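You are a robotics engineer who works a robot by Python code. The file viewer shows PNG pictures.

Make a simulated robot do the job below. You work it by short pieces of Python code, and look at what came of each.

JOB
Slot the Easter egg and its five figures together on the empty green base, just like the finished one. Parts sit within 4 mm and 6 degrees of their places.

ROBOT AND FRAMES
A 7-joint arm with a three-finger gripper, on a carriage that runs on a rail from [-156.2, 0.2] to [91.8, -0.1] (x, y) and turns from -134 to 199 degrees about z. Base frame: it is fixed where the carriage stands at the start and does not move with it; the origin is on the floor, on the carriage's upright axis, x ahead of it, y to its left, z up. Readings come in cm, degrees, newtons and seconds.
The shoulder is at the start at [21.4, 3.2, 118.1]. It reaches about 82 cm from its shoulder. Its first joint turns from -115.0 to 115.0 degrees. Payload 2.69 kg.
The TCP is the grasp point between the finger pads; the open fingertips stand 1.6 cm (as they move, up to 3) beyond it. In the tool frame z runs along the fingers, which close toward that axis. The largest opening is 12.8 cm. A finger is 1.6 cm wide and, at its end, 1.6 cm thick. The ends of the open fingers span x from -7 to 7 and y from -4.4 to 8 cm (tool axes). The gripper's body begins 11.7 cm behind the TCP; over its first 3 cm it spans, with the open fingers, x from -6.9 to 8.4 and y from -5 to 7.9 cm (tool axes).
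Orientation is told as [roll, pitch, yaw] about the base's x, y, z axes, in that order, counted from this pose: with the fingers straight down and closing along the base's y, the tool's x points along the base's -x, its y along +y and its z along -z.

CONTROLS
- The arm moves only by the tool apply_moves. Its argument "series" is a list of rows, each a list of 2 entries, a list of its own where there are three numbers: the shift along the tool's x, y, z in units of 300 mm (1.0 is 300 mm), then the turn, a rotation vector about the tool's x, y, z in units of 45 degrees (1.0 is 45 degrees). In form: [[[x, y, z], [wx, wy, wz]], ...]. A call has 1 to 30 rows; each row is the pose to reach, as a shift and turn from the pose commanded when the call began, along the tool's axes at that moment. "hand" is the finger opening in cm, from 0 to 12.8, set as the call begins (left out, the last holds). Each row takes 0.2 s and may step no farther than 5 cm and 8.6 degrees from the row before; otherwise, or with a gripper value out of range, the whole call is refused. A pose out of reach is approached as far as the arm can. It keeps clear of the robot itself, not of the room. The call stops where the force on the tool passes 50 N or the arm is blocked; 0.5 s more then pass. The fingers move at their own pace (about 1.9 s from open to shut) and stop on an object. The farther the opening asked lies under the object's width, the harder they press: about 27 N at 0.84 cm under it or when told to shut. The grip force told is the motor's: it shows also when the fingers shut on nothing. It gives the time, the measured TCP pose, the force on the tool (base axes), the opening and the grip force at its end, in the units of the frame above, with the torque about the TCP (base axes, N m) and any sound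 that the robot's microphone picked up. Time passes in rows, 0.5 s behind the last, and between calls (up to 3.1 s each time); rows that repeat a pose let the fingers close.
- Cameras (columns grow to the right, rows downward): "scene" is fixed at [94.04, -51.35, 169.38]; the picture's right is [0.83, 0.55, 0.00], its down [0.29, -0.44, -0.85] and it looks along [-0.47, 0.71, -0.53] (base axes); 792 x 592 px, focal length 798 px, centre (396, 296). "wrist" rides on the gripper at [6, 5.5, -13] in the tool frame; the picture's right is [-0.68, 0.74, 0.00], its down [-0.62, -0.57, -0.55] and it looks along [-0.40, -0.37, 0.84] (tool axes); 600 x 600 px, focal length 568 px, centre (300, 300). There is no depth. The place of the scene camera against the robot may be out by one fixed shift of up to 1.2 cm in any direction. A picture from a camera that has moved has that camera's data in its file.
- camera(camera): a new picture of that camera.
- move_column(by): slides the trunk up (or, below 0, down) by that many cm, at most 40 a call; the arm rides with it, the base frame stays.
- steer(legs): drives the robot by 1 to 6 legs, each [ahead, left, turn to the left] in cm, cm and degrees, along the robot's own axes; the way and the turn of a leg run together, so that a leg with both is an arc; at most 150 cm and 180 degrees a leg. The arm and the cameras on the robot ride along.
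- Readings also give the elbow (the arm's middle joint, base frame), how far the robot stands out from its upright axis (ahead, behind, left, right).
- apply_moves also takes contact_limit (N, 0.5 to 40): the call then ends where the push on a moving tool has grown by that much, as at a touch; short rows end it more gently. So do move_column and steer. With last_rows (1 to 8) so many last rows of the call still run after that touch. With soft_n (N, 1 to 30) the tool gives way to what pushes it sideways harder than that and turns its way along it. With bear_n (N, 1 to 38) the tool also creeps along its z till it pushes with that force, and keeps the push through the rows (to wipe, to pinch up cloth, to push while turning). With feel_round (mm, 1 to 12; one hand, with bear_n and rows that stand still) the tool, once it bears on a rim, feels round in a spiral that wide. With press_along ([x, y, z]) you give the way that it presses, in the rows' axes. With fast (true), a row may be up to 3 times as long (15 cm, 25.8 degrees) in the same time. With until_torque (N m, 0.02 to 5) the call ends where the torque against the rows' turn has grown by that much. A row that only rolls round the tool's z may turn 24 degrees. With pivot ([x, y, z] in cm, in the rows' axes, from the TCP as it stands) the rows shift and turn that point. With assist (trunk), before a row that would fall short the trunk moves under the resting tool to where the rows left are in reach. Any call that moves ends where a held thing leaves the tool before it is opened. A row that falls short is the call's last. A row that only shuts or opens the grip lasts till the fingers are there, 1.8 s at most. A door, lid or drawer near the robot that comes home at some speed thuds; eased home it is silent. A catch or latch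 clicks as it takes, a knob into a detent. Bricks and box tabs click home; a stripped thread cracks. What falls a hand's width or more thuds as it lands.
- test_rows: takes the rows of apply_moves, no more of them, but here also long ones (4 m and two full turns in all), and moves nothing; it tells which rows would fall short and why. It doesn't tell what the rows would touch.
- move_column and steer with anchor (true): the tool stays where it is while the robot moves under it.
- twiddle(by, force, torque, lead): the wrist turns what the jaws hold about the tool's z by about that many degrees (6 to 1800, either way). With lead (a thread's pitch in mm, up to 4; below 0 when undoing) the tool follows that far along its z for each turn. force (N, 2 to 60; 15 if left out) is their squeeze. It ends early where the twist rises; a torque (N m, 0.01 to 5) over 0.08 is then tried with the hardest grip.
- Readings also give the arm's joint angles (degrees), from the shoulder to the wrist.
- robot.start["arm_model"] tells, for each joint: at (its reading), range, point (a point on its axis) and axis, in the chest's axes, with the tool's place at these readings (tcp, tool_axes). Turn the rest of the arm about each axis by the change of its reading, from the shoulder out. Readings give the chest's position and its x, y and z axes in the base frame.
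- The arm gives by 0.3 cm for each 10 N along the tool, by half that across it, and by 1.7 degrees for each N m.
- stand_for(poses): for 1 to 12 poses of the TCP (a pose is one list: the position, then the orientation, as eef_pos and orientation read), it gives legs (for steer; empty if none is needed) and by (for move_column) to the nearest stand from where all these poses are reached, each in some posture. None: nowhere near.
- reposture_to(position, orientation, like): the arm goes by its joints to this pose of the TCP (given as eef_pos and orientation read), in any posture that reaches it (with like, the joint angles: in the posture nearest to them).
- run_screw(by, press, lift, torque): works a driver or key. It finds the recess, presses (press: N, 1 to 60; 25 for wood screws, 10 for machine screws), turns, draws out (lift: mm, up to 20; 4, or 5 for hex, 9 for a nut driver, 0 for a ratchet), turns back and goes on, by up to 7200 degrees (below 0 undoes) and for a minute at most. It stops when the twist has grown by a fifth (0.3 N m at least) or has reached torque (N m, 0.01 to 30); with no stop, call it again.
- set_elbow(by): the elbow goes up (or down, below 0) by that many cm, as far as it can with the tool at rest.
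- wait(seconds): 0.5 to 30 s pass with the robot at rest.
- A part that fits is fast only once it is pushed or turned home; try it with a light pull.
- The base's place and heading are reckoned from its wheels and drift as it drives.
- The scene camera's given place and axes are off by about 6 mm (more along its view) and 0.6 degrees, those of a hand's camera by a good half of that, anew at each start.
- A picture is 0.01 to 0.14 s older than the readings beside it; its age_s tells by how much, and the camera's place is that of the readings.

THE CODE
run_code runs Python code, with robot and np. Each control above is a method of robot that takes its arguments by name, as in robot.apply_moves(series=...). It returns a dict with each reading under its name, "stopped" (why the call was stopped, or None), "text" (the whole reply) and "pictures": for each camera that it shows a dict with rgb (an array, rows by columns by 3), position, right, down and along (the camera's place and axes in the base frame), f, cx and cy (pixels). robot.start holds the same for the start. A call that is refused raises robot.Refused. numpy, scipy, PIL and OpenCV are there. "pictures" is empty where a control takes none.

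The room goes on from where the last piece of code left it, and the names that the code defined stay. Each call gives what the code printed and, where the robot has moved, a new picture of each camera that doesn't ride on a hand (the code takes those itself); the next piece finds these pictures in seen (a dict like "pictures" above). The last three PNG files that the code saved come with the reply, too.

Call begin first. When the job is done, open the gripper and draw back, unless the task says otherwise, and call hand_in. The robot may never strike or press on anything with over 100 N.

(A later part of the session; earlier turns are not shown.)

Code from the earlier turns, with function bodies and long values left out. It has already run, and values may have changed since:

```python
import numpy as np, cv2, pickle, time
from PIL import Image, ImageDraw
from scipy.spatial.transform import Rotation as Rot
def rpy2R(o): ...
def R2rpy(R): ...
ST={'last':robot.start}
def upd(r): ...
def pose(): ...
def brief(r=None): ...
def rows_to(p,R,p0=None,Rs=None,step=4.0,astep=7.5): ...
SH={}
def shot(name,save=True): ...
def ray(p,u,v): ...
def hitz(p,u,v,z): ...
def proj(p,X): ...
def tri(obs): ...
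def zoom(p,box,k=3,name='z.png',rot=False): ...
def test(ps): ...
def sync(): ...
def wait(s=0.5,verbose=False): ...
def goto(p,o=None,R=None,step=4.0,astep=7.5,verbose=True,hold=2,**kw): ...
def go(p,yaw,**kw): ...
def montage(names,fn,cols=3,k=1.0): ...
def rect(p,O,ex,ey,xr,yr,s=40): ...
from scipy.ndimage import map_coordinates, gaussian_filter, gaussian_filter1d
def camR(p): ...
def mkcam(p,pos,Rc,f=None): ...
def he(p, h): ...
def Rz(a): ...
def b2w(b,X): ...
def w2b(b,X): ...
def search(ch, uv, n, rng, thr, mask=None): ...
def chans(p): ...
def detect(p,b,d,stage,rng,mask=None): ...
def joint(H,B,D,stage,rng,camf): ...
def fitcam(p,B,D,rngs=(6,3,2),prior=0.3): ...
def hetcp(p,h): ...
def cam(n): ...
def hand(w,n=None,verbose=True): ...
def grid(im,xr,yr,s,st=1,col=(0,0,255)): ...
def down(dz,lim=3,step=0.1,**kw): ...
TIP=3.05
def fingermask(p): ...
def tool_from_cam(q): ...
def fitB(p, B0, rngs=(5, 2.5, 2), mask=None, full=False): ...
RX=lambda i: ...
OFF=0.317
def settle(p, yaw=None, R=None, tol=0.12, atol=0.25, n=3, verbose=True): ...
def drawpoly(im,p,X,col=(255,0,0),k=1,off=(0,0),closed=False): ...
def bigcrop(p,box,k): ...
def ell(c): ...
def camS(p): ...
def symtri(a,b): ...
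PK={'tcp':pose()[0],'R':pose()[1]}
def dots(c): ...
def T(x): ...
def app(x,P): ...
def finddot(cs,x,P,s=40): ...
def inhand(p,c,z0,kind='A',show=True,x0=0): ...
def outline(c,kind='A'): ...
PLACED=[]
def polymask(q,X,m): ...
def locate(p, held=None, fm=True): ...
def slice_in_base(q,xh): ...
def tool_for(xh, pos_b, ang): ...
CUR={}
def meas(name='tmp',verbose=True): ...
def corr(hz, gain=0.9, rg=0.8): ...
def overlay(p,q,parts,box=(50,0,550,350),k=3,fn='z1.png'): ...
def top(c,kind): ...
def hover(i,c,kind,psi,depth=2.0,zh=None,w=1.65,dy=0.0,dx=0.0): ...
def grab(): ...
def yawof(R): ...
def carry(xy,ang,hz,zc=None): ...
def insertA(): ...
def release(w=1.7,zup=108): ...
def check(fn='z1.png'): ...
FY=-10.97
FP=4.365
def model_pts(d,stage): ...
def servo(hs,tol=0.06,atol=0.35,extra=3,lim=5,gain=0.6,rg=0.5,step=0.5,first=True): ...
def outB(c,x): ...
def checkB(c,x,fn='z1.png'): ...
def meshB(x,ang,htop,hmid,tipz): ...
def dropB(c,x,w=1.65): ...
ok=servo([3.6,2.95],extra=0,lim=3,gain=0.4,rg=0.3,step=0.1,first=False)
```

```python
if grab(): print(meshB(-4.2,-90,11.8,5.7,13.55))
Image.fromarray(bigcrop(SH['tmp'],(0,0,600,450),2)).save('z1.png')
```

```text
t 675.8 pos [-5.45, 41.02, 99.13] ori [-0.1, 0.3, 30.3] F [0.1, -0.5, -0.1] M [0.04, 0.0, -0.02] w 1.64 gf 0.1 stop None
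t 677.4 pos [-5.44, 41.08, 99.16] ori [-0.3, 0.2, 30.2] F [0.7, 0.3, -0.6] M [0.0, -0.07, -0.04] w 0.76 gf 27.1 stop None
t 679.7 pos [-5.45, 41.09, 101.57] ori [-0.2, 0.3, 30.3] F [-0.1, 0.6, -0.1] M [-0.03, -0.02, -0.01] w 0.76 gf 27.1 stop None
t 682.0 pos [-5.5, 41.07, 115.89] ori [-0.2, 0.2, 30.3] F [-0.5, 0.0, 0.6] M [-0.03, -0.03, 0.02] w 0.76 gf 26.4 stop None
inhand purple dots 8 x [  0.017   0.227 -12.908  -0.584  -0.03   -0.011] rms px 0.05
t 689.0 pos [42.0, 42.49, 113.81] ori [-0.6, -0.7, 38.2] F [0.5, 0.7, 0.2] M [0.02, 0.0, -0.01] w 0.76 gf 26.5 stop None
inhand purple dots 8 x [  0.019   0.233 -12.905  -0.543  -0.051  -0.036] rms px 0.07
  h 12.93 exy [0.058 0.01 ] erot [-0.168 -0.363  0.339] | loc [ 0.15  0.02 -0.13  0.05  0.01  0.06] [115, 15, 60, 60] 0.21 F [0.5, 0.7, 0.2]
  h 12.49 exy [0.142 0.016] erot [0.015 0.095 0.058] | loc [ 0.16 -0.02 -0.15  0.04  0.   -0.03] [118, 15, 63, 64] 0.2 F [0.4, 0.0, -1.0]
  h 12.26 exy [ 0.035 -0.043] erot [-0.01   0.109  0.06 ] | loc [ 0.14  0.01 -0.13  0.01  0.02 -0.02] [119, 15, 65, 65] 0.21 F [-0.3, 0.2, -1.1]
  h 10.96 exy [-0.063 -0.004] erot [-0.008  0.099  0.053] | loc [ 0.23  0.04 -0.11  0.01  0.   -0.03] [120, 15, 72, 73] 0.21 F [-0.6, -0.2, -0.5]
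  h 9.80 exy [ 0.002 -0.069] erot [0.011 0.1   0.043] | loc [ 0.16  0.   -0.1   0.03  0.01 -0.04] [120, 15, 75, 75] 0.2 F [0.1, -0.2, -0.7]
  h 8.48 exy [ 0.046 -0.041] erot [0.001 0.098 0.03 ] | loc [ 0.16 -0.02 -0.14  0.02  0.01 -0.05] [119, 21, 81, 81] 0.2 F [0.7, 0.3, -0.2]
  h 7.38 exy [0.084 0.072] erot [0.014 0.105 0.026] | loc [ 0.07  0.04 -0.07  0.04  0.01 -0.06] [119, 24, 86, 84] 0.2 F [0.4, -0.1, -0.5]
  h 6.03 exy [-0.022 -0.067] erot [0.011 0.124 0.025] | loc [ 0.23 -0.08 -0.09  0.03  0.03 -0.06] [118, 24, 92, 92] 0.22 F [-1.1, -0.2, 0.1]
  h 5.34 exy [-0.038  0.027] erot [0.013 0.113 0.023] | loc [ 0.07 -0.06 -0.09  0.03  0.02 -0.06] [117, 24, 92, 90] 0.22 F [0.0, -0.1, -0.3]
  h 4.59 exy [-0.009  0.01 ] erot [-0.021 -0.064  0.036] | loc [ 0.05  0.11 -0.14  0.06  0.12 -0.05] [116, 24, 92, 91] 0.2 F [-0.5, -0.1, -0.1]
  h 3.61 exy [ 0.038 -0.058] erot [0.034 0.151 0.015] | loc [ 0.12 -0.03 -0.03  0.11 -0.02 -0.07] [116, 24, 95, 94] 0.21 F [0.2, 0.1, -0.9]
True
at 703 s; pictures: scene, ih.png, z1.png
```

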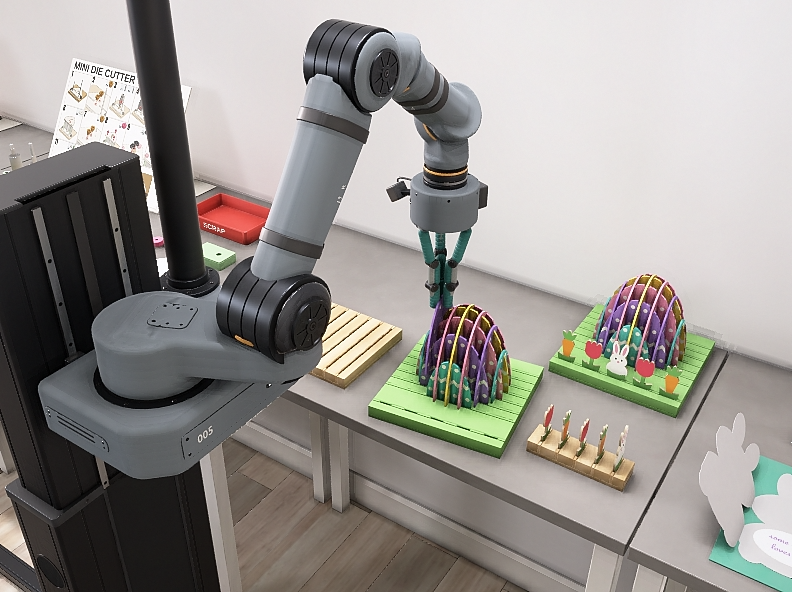

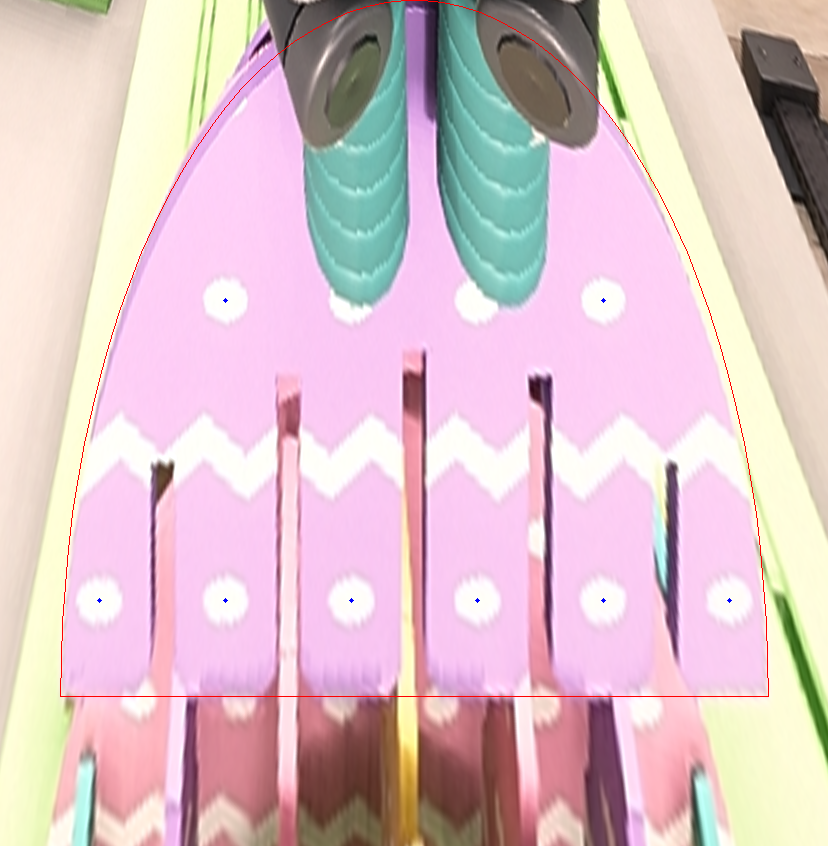

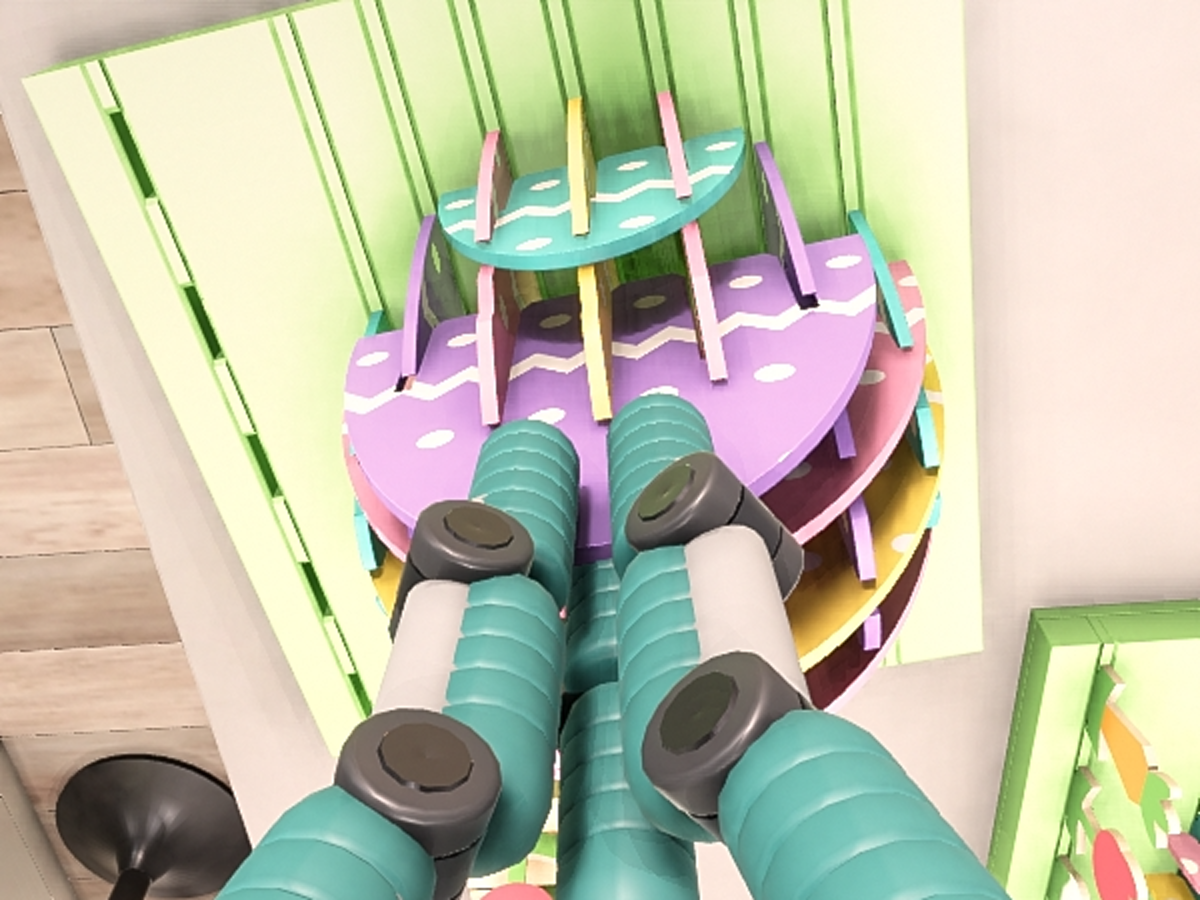

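```python
r=down(0.2,lim=3,step=0.07)
dropB('purple',-4.2,w=1.2)
pc,Rc=ST['cmd']; goto([pc[0],pc[1],109],R=Rc,verbose=False)
go([62,42,109],100,hand=12.8,verbose=False)
# tilt the hand so that the camera looks more level at the model's figures
Rm=Rot.from_euler('x',22,degrees=True).as_matrix()@rpy2R([0,0,132.5])
r=goto([67,46,102],R=Rm,hold=4); shot('m2',False)
r=go([67,40,104],132.5,verbose=False)
r=go([67,31,101],132.5,hold=4); shot('g0',False)
r=go([70,33,101],42.5,hold=4); shot('g1',False)
r=go([62,33,101],42.5,hold=4); shot('g2',False)
r=go([67,36,101],-47.5,hold=4); shot('g3',False)
Image.fromarray(bigcrop(SH['m2'],(0,100,600,600),2)[::-1,::-1]).save('z2.png')
montage(['g0','g1','g2','g3'],'mo1.png',cols=2,k=1.4)
```

```text
t 703.6 pos [41.99, 42.42, 104.22] ori [-0.3, -0.4, 38.0] F [0.7, -0.1, -0.1] M [0.04, -0.07, -0.01] w 0.76 gf 26.2 stop None
t 704.8 pos [42.0, 42.45, 104.16] ori [-0.3, -0.4, 38.0] F [1.1, 0.4, 0.0] M [0.04, -0.02, 0.02] w 1.24 gf 0.0 stop None
t 706.7 pos [42.02, 42.49, 107.19] ori [-0.2, -0.6, 38.1] F [0.0, 0.3, 0.2] M [-0.02, 0.01, -0.02] w 1.24 gf 0.0 stop None
[ 0.109 -0.059  0.003  0.031  0.015 -0.154] [118, 27, 89, 89] 0.19483711829851116
t 712.1 pos [66.89, 45.93, 101.67] ori [-15.0, -15.9, 134.6] F [-0.1, 0.7, -0.4] M [0.01, -0.03, 0.04] w 12.82 gf 0.0 stop None
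t 714.8 pos [67.24, 31.19, 101.13] ori [0.1, 0.1, 132.9] F [-0.4, 0.8, -0.4] M [0.01, -0.02, -0.01] w 12.82 gf 0.0 stop None
t 718.3 pos [69.96, 33.1, 100.91] ori [-0.2, 0.0, 42.9] F [0.5, 0.9, -0.5] M [-0.05, 0.02, -0.01] w 12.82 gf 0.0 stop None
t 719.8 pos [61.97, 33.3, 101.07] ori [-0.2, 0.0, 42.9] F [0.0, 0.1, 0.2] M [-0.01, 0.01, 0.0] w 12.82 gf 0.0 stop None
t 723.3 pos [66.88, 35.98, 100.96] ori [-0.1, -0.1, -47.3] F [0.0, -0.2, -0.2] M [0.02, 0.04, 0.01] w 12.82 gf 0.0 stop None
at 723 s; pictures: scene, z1.png, z2.png, mo1.png
```

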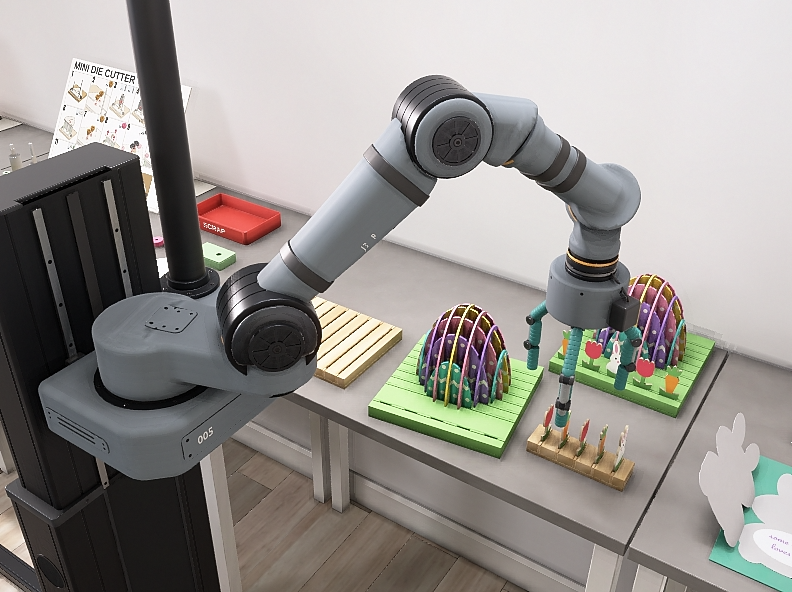

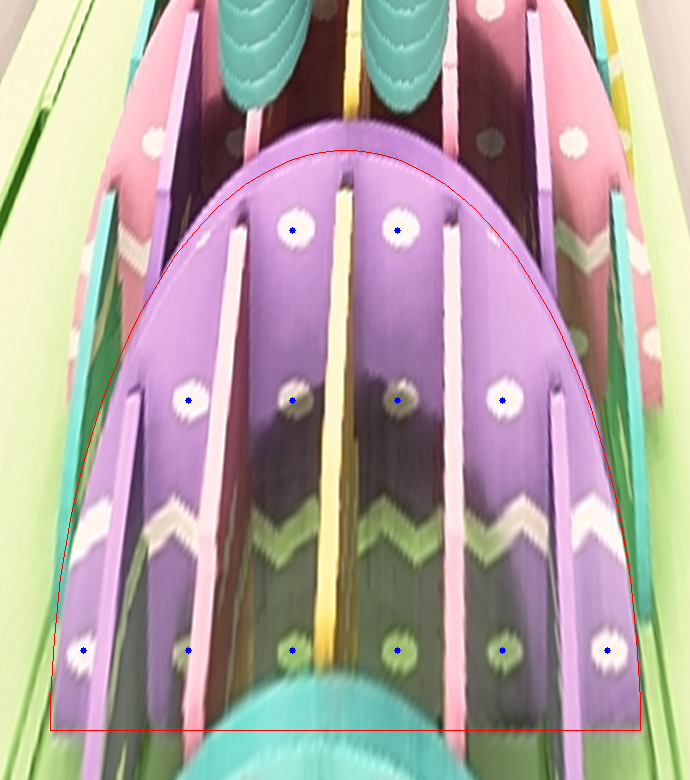

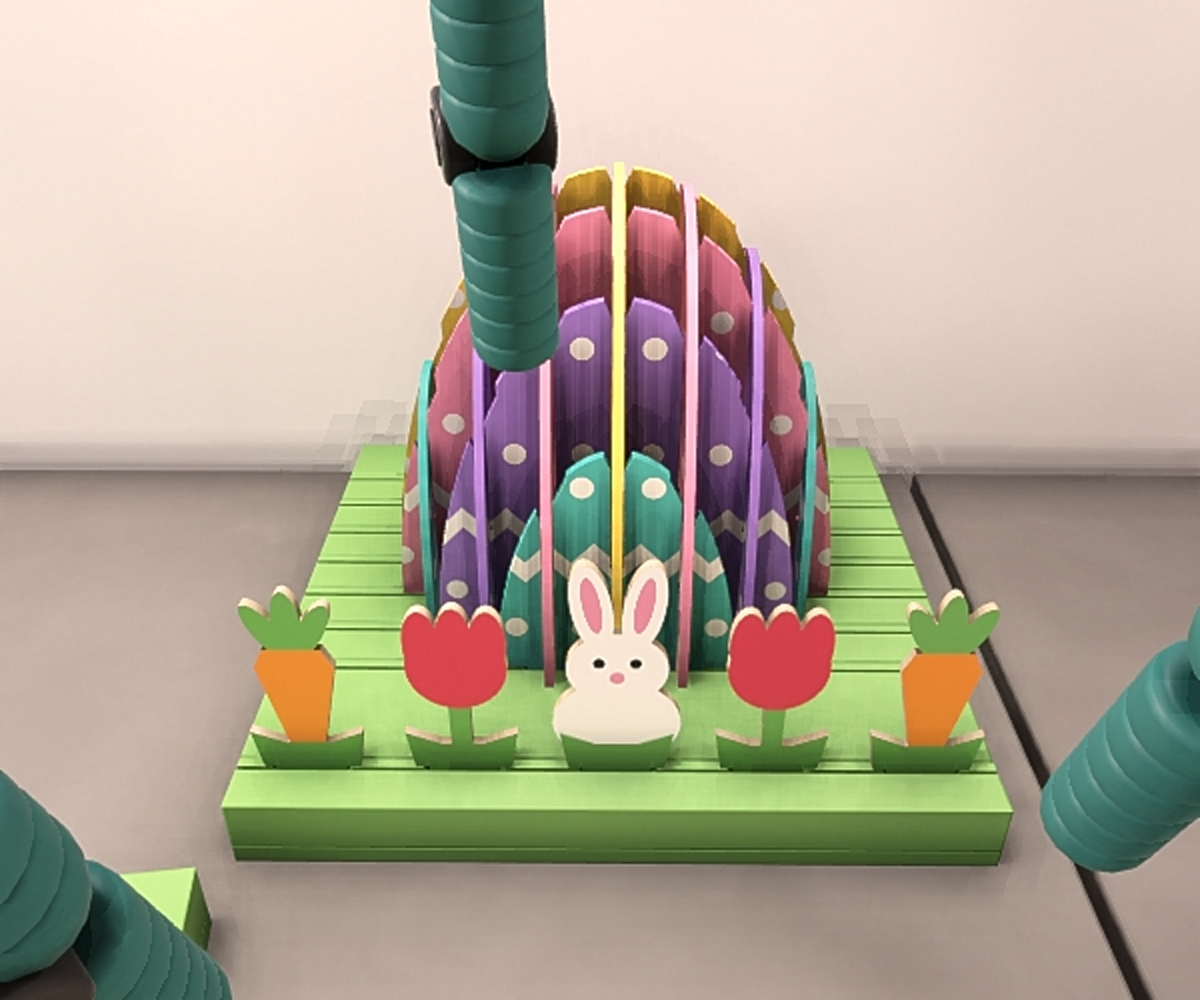

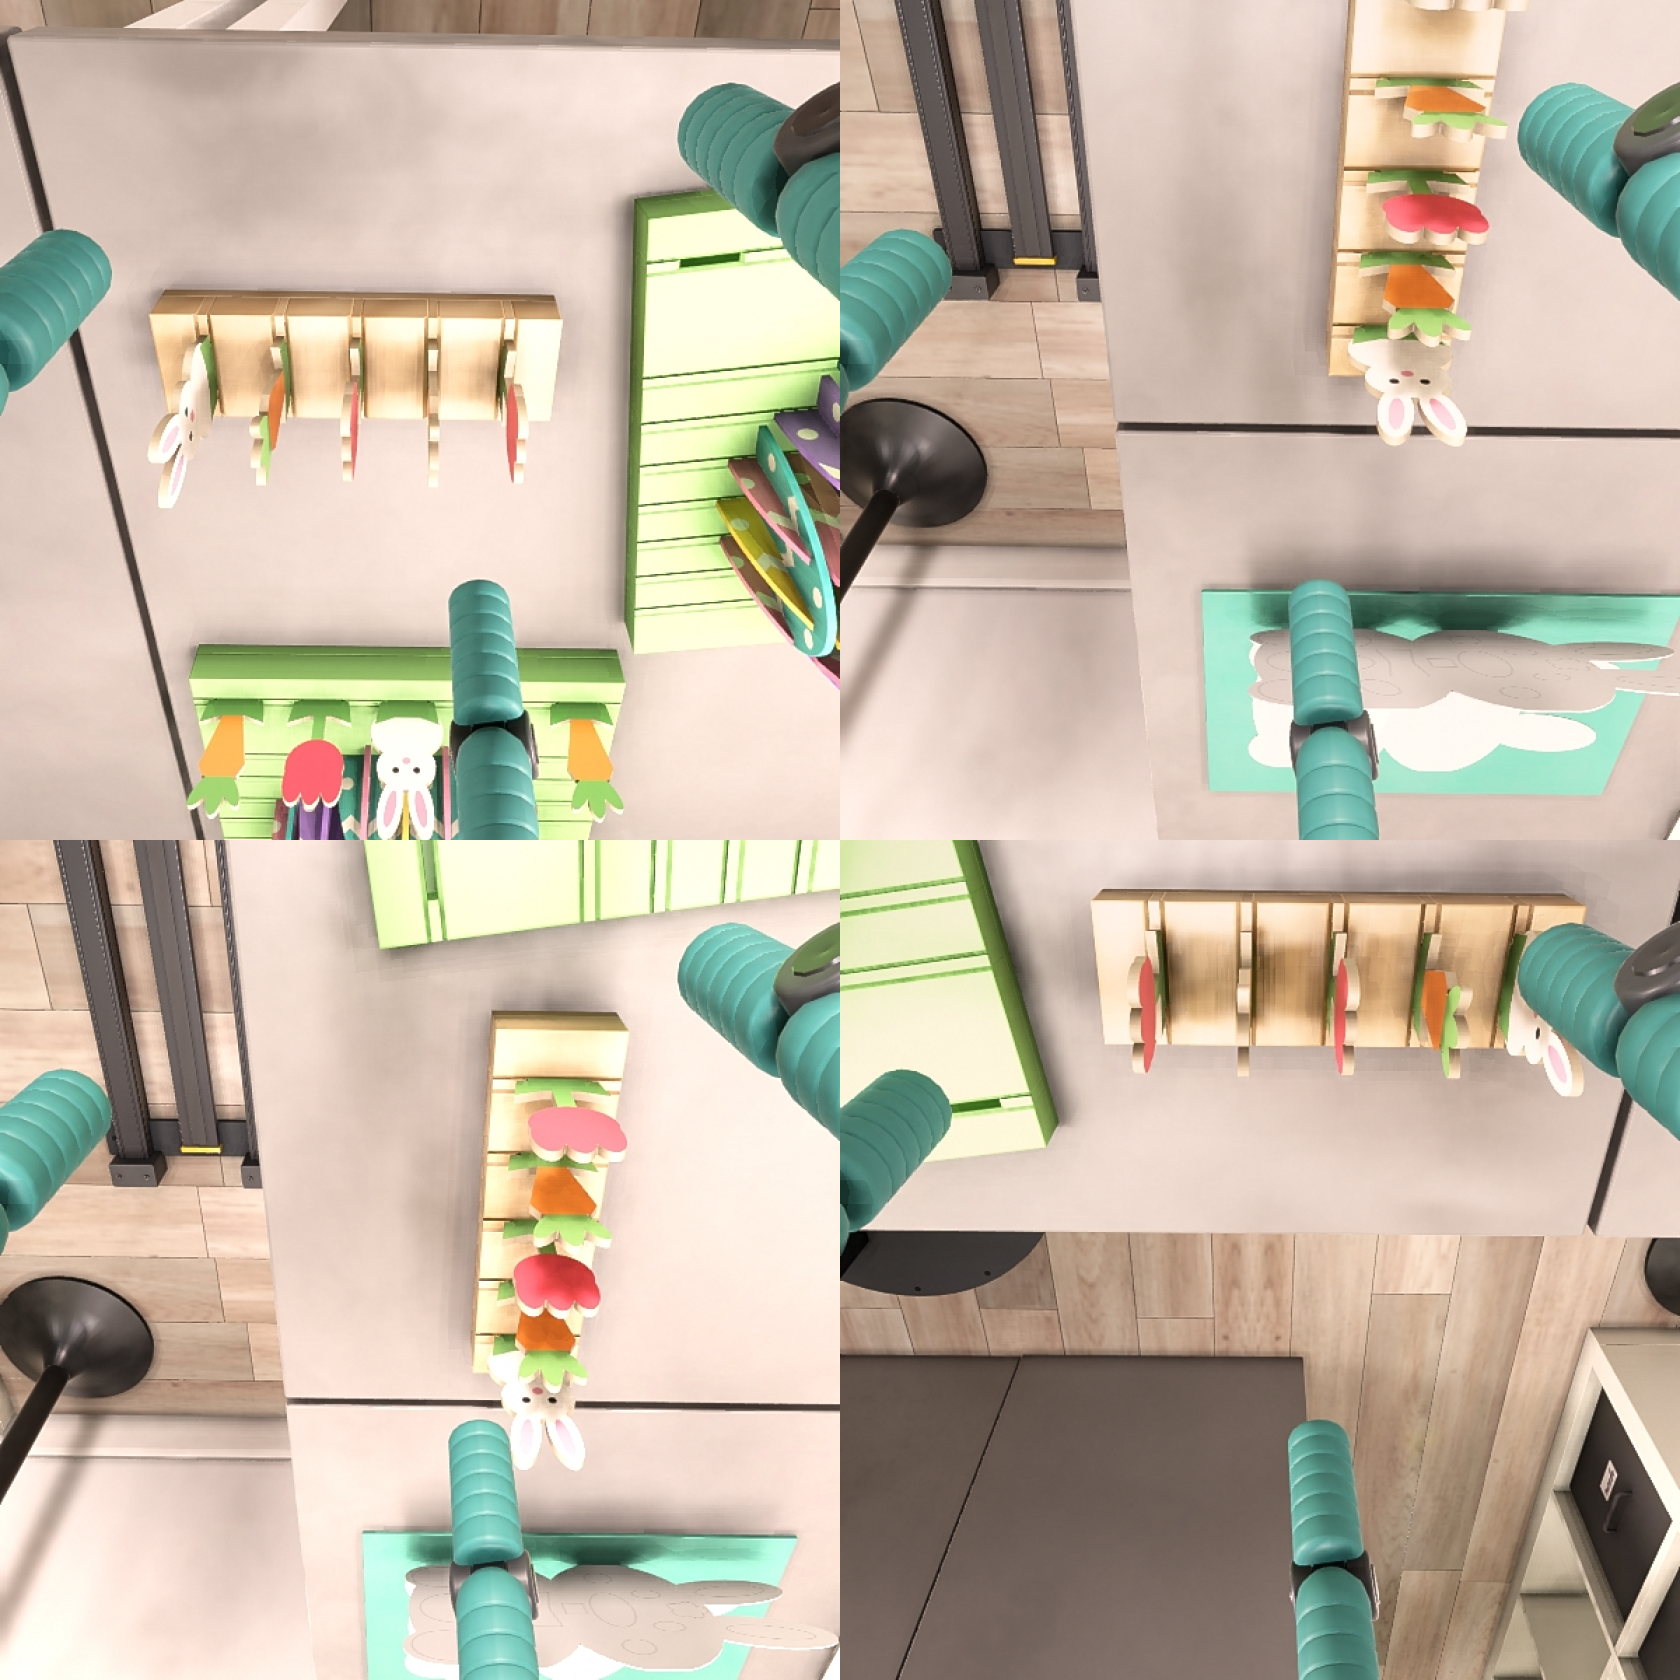

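```python
print(tri([(cam('g0'),562/1.4,320/1.4),(cam('g2'),490/1.4,(1030-840)/1.4),(cam('g3'),(1102-840)/1.4,(1043-840)/1.4)]))
ims=[grid(rect(cam(n),[0,0,87.8],[1,0,0],[0,1,0],(59.5,79),(30.5,39),s=48),(59.5,79),(30.5,39),48,1) for n in('g0','g3','g1','g2')]
montage(ims,'mo1.png',cols=2)
X=[tri([(cam('m2'),600-a/2,600-b/2),(cam('g0'),c/1.4,d/1.4)]) for a,b,c,d in[(222,809,626,685),(1012,812,190,679)]]; print(X)
```

```text
(array([61.828, 35.627, 87.898]), [[4.6, -0.8], [1.9, 0.6], [4.5, 0.5]])
[(array([56.649, 55.509, 88.189]), [[-0.7, -0.4], [0.6, 0.4]]), (array([78.753, 56.838, 87.032]), [[-0.9, 0.6], [0.7, -0.5]])]
at 723 s; pictures: mo1.png
```

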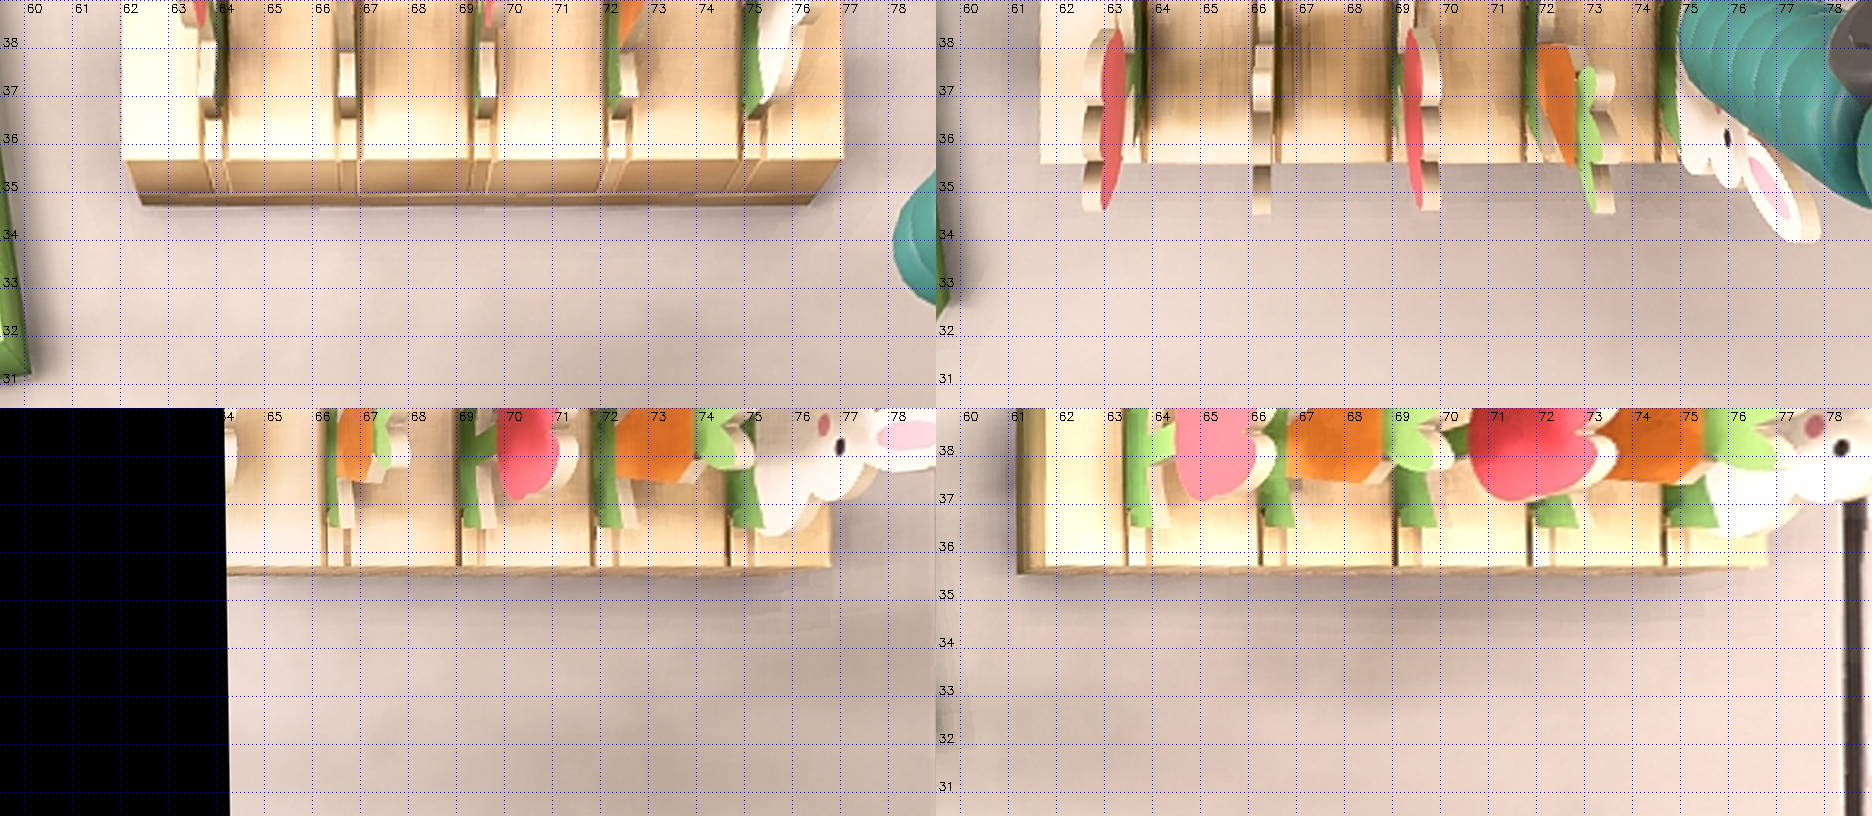

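```python
FX=lambda i:63.6+2.8*i
ims=[grid(rect(cam(n),[0,0,87.8],[1,0,0],[0,1,0],(60.5,78),(34.5,42),s=50),(60.5,78),(34.5,42),50,1) for n in('g0','g3','g1','g2','f1','f2')]
montage(ims,'mo1.png',cols=2)
ims=[grid(rect(cam(n),[FX(i)-0.15,38,87.8],[0,1,0],[0,0,1],(-3,3),(-1,8),s=70),(-3,3),(-1,8),70,1) for n,i in(('g2',0),('g2',1),('g1',3),('g1',4))]
montage(ims,'z1.png',cols=4)
```

```text
at 723 s; pictures: mo1.png, z1.png
```

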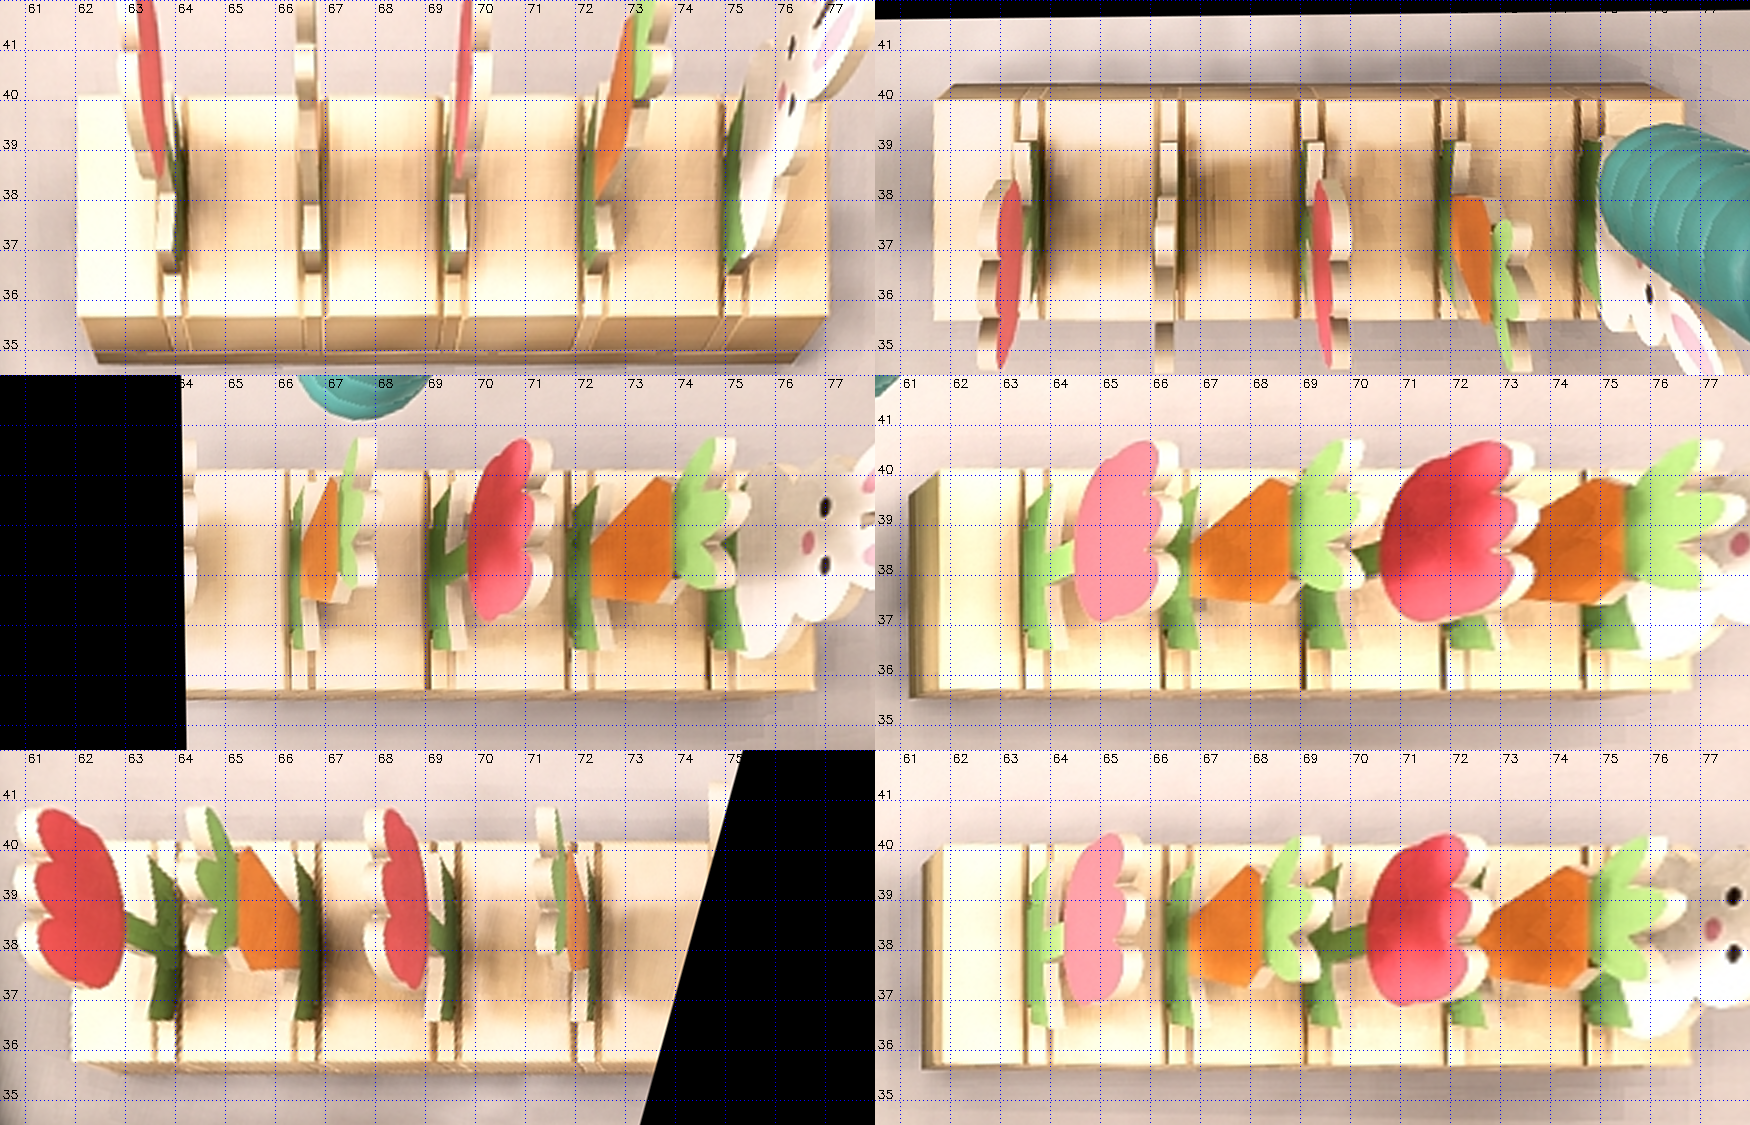

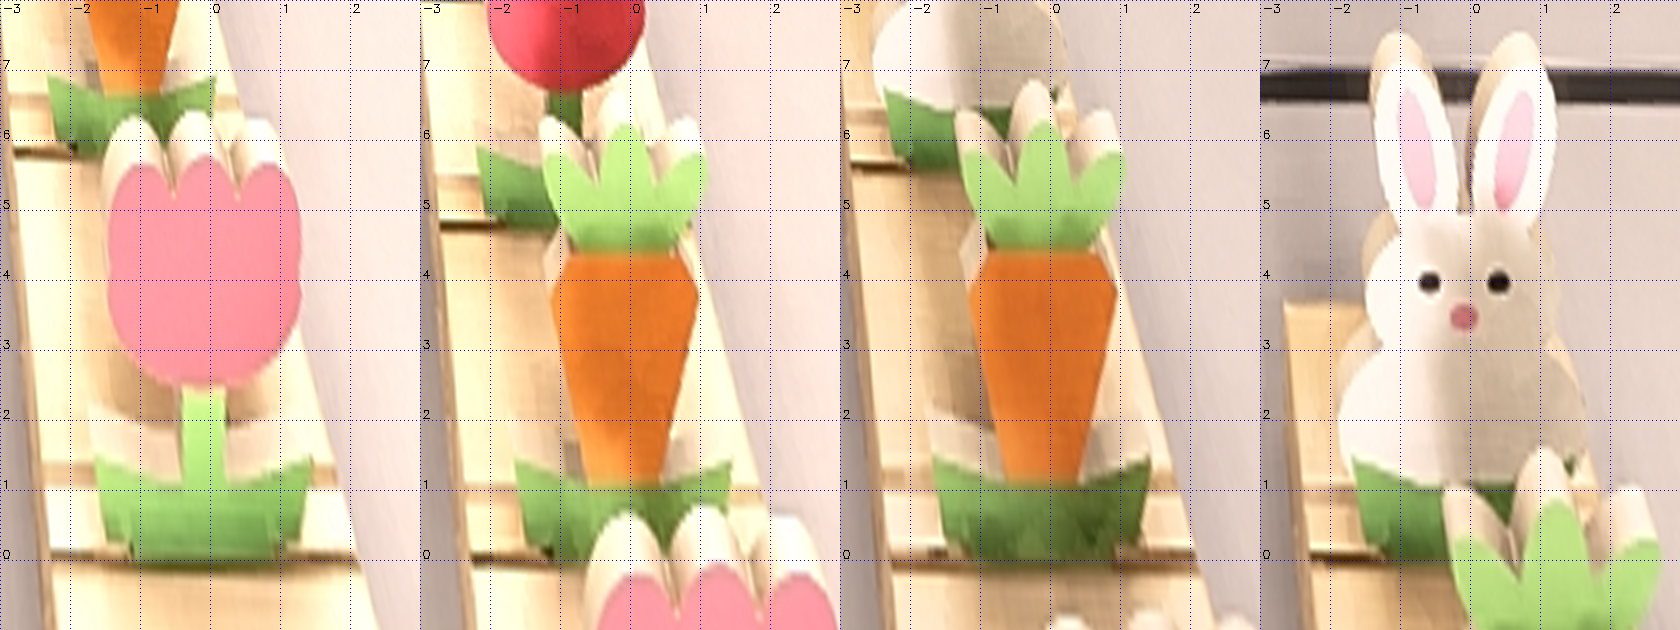

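```python
FX=lambda i:63.7+2.8*i
FRY=37.9; FZ=87.8
FH={'tulip':5.6,'carrot':6.1,'bunny':6.9}
def fview(name='hv'):
    p=shot(name,False); q=cam(p); i=PK['i']
    a=rect(q,[0,0,FZ],[1,0,0],[0,1,0],(FX(i)-4.5,FX(i)+4.5),(FRY-4.5,FRY+4.5),s=70).copy()
    for k in range(5):
        for o in(-0.28,0.28):
            u=int(round((FX(k)+o-FX(i)+4.5)*70))
            if 0<=u<a.shape[1]: a[::4,u]=(0,0,255)
    for o in(-2.2,2.2): a[int(round((4.5-o)*70)),::4]=(0,0,255)
    b=grid(rect(q,[FX(i)-0.15,FRY,FZ],[0,1,0],[0,0,1],(-3,3),(-1,8),s=70),(-3,3),(-1,8),70,1)
    Image.fromarray(np.hstack([a[:630],b[:630]])).save('hv.png')
def fhover(i,c,tipz,dx=0,dy=0):
    tp=np.array([FX(i)-OFF+dx,FRY+dy,FZ+7.4+TIP]); pc,Rc=ST['cmd']
    kw={'hand':1.7} if abs(ST['last']['grip_width']-1.7)>0.35 else {}
    zt=max(pc[2],101)
    goto([pc[0],pc[1],zt],R=Rc,verbose=False,**kw)
    go([tp[0],tp[1],zt],30,verbose=False,step=2.5)
    go(tp,30,step=1.0,hold=3,verbose=False); settle(tp,30)
    PK.update(i=i,c=c,kind='F',zg=FZ+tipz+TIP,tp=tp); fview()
fhover(0,'tulip',3.6)
```

```text
t 732.2 pos [63.34, 37.92, 98.27] ori [-0.4, 0.3, 30.1] F [-0.4, 0.4, 0.3] M [0.01, 0.0, 0.0] w 1.73 gf 0.1 stop None
at 732 s; pictures: scene, hv.png
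```

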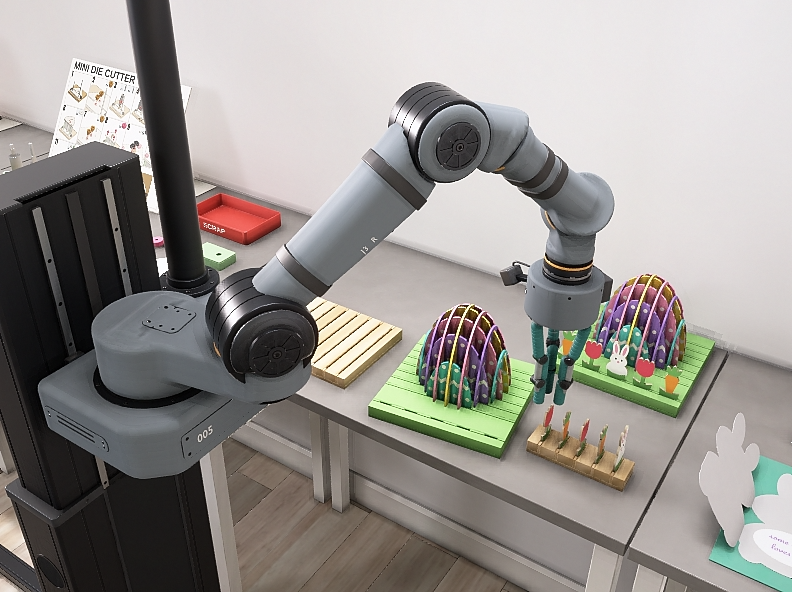

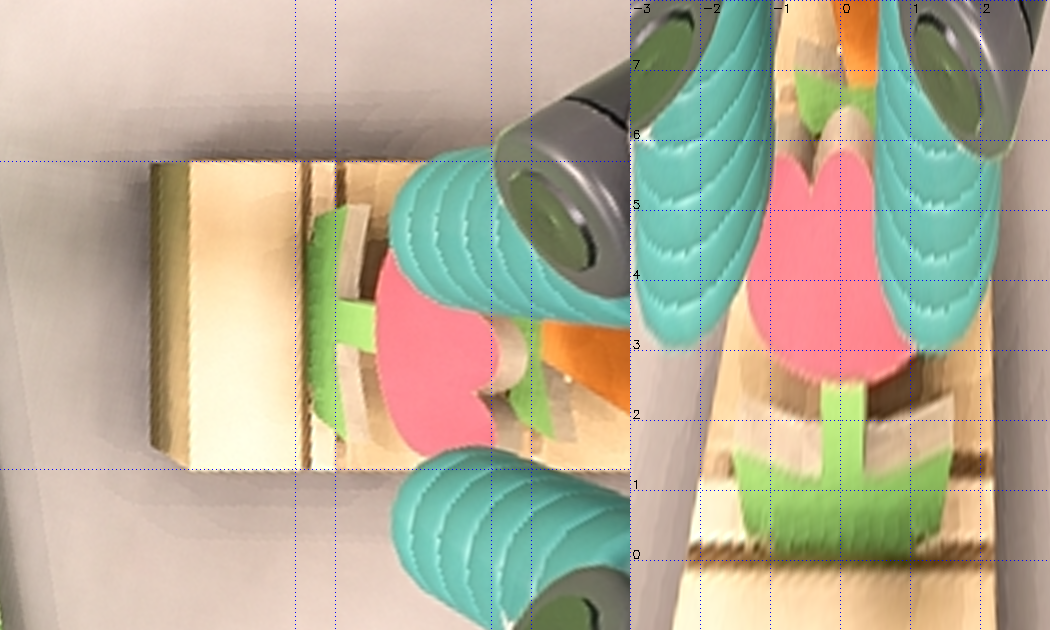

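```python
def fgrab(dx=0,dy=0):
    PK['tp']=PK['tp']+[dx,dy,0]
    e=PK['tp'][:2]-pose()[0][:2]; pc,Rc=ST['cmd']
    goto(pc+np.r_[e*0.8,-1.0],R=Rc,hold=2,verbose=False,step=0.4,contact_limit=4)
    pm,_=pose(); r=down(pm[2]-PK['zg'],lim=4,step=0.2)
    if r['stopped']: return False
    r=hand(0,n=5); PK['tcp'],PK['R']=pose()
    if not 0.45<r['grip_width']<1.1: return False
    r=down(-2.2,lim=8,step=0.2)
    if r['stopped']: return False
    pc,Rc=ST['cmd']; zc=FZ+8.5+1.6+PK['tcp'][2]-FZ; PK['zc']=zc
    r=goto([pc[0],pc[1],zc],R=Rc,step=2.0,hold=2,verbose=False)
    r=go([64,31,zc],127.9,step=2.0,hold=3)
    p=shot('ih',False); z0=FZ-PK['tcp'][2]; PK['z0']=z0; print('z0',z0)
    im=rect(camS(p),[0,0.14,z0],[1,0,0],[0,0,1],(-3,3),(-3,4),s=120)
    Image.fromarray(grid(im,(-3,3),(-3,4),120,1)).save('ih.png'); return True
print(fgrab(0.1,0.02))
```

```text
t 736.8 pos [63.34, 37.89, 94.34] ori [-0.4, 0.5, 30.0] F [-0.1, -1.1, -0.2] M [0.0, 0.02, -0.03] w 1.73 gf 0.1 stop None
t 738.4 pos [63.38, 37.88, 94.32] ori [-0.5, 0.3, 30.1] F [1.1, 0.1, 0.8] M [0.0, -0.09, 0.0] w 0.84 gf 26.5 stop None
t 741.1 pos [63.29, 37.94, 96.62] ori [-0.4, 0.3, 30.1] F [1.0, 0.2, -0.4] M [-0.02, 0.0, -0.03] w 0.84 gf 27.3 stop None
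t 746.0 pos [64.22, 31.13, 104.28] ori [-0.2, 0.1, 128.0] F [0.7, -0.6, -0.1] M [0.01, 0.01, 0.0] w 0.84 gf 27.5 stop None
z0 -6.519999999999996
True
at 746 s; pictures: scene, ih.png
```

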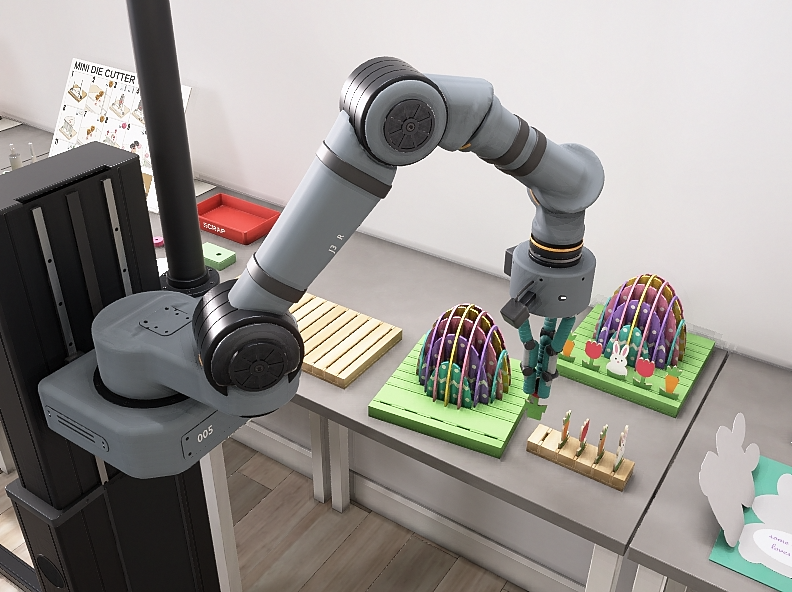

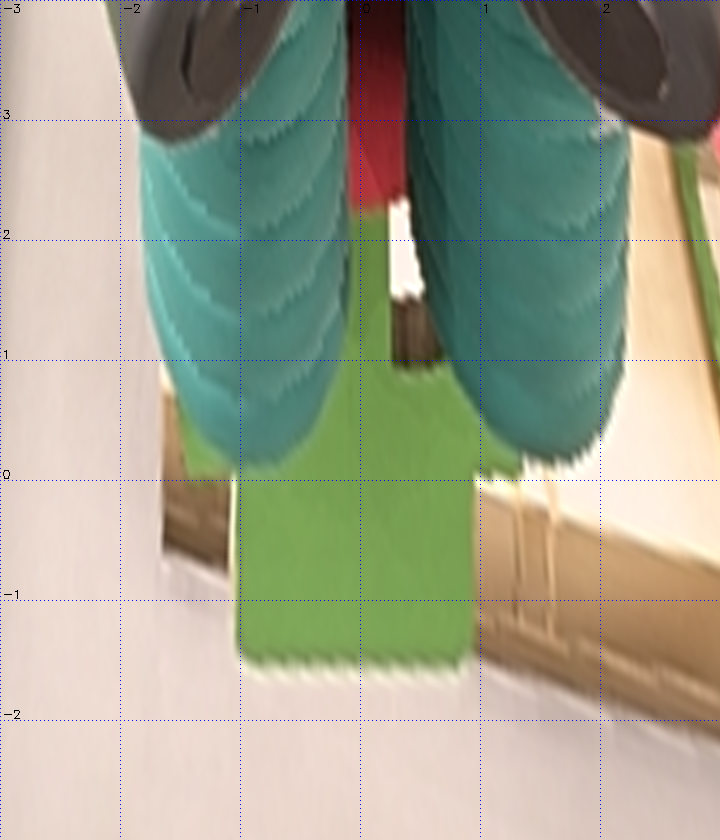

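```python
FOUT=np.array([[-1,0,-1.6],[1,0,-1.6],[1,0,0],[1.8,0,0],[1.8,0,7],[-1.8,0,7],[-1.8,0,0],[-1,0,0]],float)
def fmeasure(name='ih'):
    z0=PK['z0']; s=100; im=rect(camS(SH[name]),[0,0.14,z0],[1,0,0],[0,0,1],(-2,2),(-2.6,0.4),s=s).astype(float)
    g=gaussian_filter(im[...,1]-im[...,0],2); xs=np.arange(-2,2,1/s); zs=np.arange(0.4,-2.6,-1/s)
    row=np.gradient(g[(zs<-0.5)&(zs>-1.15)].mean(0)); l=xs[np.where(abs(xs+1)<0.4,row,-9).argmax()]; r=xs[np.where(abs(xs-1)<0.4,-row,-9).argmax()]
    c=(l+r)/2; bs=[]
    for o in(-0.45,0.45):
        col=np.gradient(g[:,abs(xs-c-o)<0.3].mean(1)); bs.append(zs[np.where(abs(zs+1.6)<0.6,-col,-9).argmax()])
    print('tab',round(l,2),round(r,2),'bottom',np.round(bs,2))
    return np.array([c,0.29,z0+np.mean(bs)+1.6,0,0,0])
def fplace(k):
    xh=fmeasure(); PK['xh']=xh
    pt,Rt=tool_for(xh,[k*FP,FY,5.0],0); zc=PK['zc']
    goto([pt[0],pt[1],zc],R=Rt,step=2.0,hold=1,verbose=False)
    r=goto(pt,R=Rt,step=0.6,hold=2,contact_limit=4)
    if r['stopped']: return False
    CUR.update(xh=xh,out=FOUT,ang=0,xy=np.array([k*FP,FY]),ref=-1.6,k=k)
    ok=servo([3.6,2.6,1.9],extra=4,tol=0.05,lim=4)
    Image.fromarray(bigcrop(SH['tmp'],(0,0,600,350),2)).save('z2.png')
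    zoom(SH['tmp'],(220,130,380,250),6,'z1.png'); return ok
print(fplace(1))
```

```text
tab -1.04 0.95 bottom [-1.53 -1.55]
t 750.4 pos [52.7, 32.5, 99.21] ori [0.1, 0.3, 127.9] F [0.1, 0.5, -0.3] M [0.03, 0.03, 0.01] w 0.8 gf 26.6 stop None
  h 4.84 exy [ 0.008 -0.005] erot [-0.288 -0.056 -0.062] | loc [-0.08  0.05 -0.05  0.02  0.01 -0.08] [17, 27, 40, 40] 0.13 F [0.1, 0.5, -0.3]
  h 3.55 exy [-0.047 -0.045] erot [-0.295 -0.052 -0.006] | loc [-0.06  0.05  0.03  0.01  0.01 -0.13] [17, 24, 36, 36] 0.18 F [-0.3, -0.5, -0.7]
  h 2.63 exy [0.038 0.002] erot [0.352 0.207 0.112] | loc [ 0.01 -0.08  0.07  0.01  0.01 -0.01] [18, 21, 34, 29] 0.19 F [0.1, -0.3, -0.4]
  h 1.91 exy [0.081 0.031] erot [-0.346  0.027  0.08 ] | loc [-0.07 -0.05 -0.02  0.01  0.01 -0.04] [17, 18, 30, 28] 0.17 F [-0.2, -1.0, 0.5]
  h 1.89 exy [-0.017 -0.059] erot [-0.341  0.034  0.139] | loc [ 0.   -0.04 -0.07  0.02  0.01  0.02] [18, 18, 31, 27] 0.15 F [-0.2, 0.3, 0.4]
  h 1.88 exy [-0.086  0.014] erot [ 0.389 -0.236  0.122] | loc [ 0.03  0.07 -0.02  0.01  0.01 -0.1 ] [18, 18, 31, 27] 0.16 F [-0.2, -0.3, -0.6]
  h 1.96 exy [ 0.056 -0.007] erot [0.051 0.153 0.037] | loc [-0.02 -0.04  0.01  0.01  0.02 -0.08] [17, 18, 30, 29] 0.25 F [0.9, -0.1, -0.1]
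  h 1.84 exy [-0.063 -0.046] erot [0.058 0.156 0.085] | loc [-0.01 -0.03 -0.09  0.02  0.02 -0.14] [18, 18, 31, 27] 0.17 F [-0.7, 0.1, -0.3]
True
at 757 s; pictures: scene, z2.png, z1.png
```

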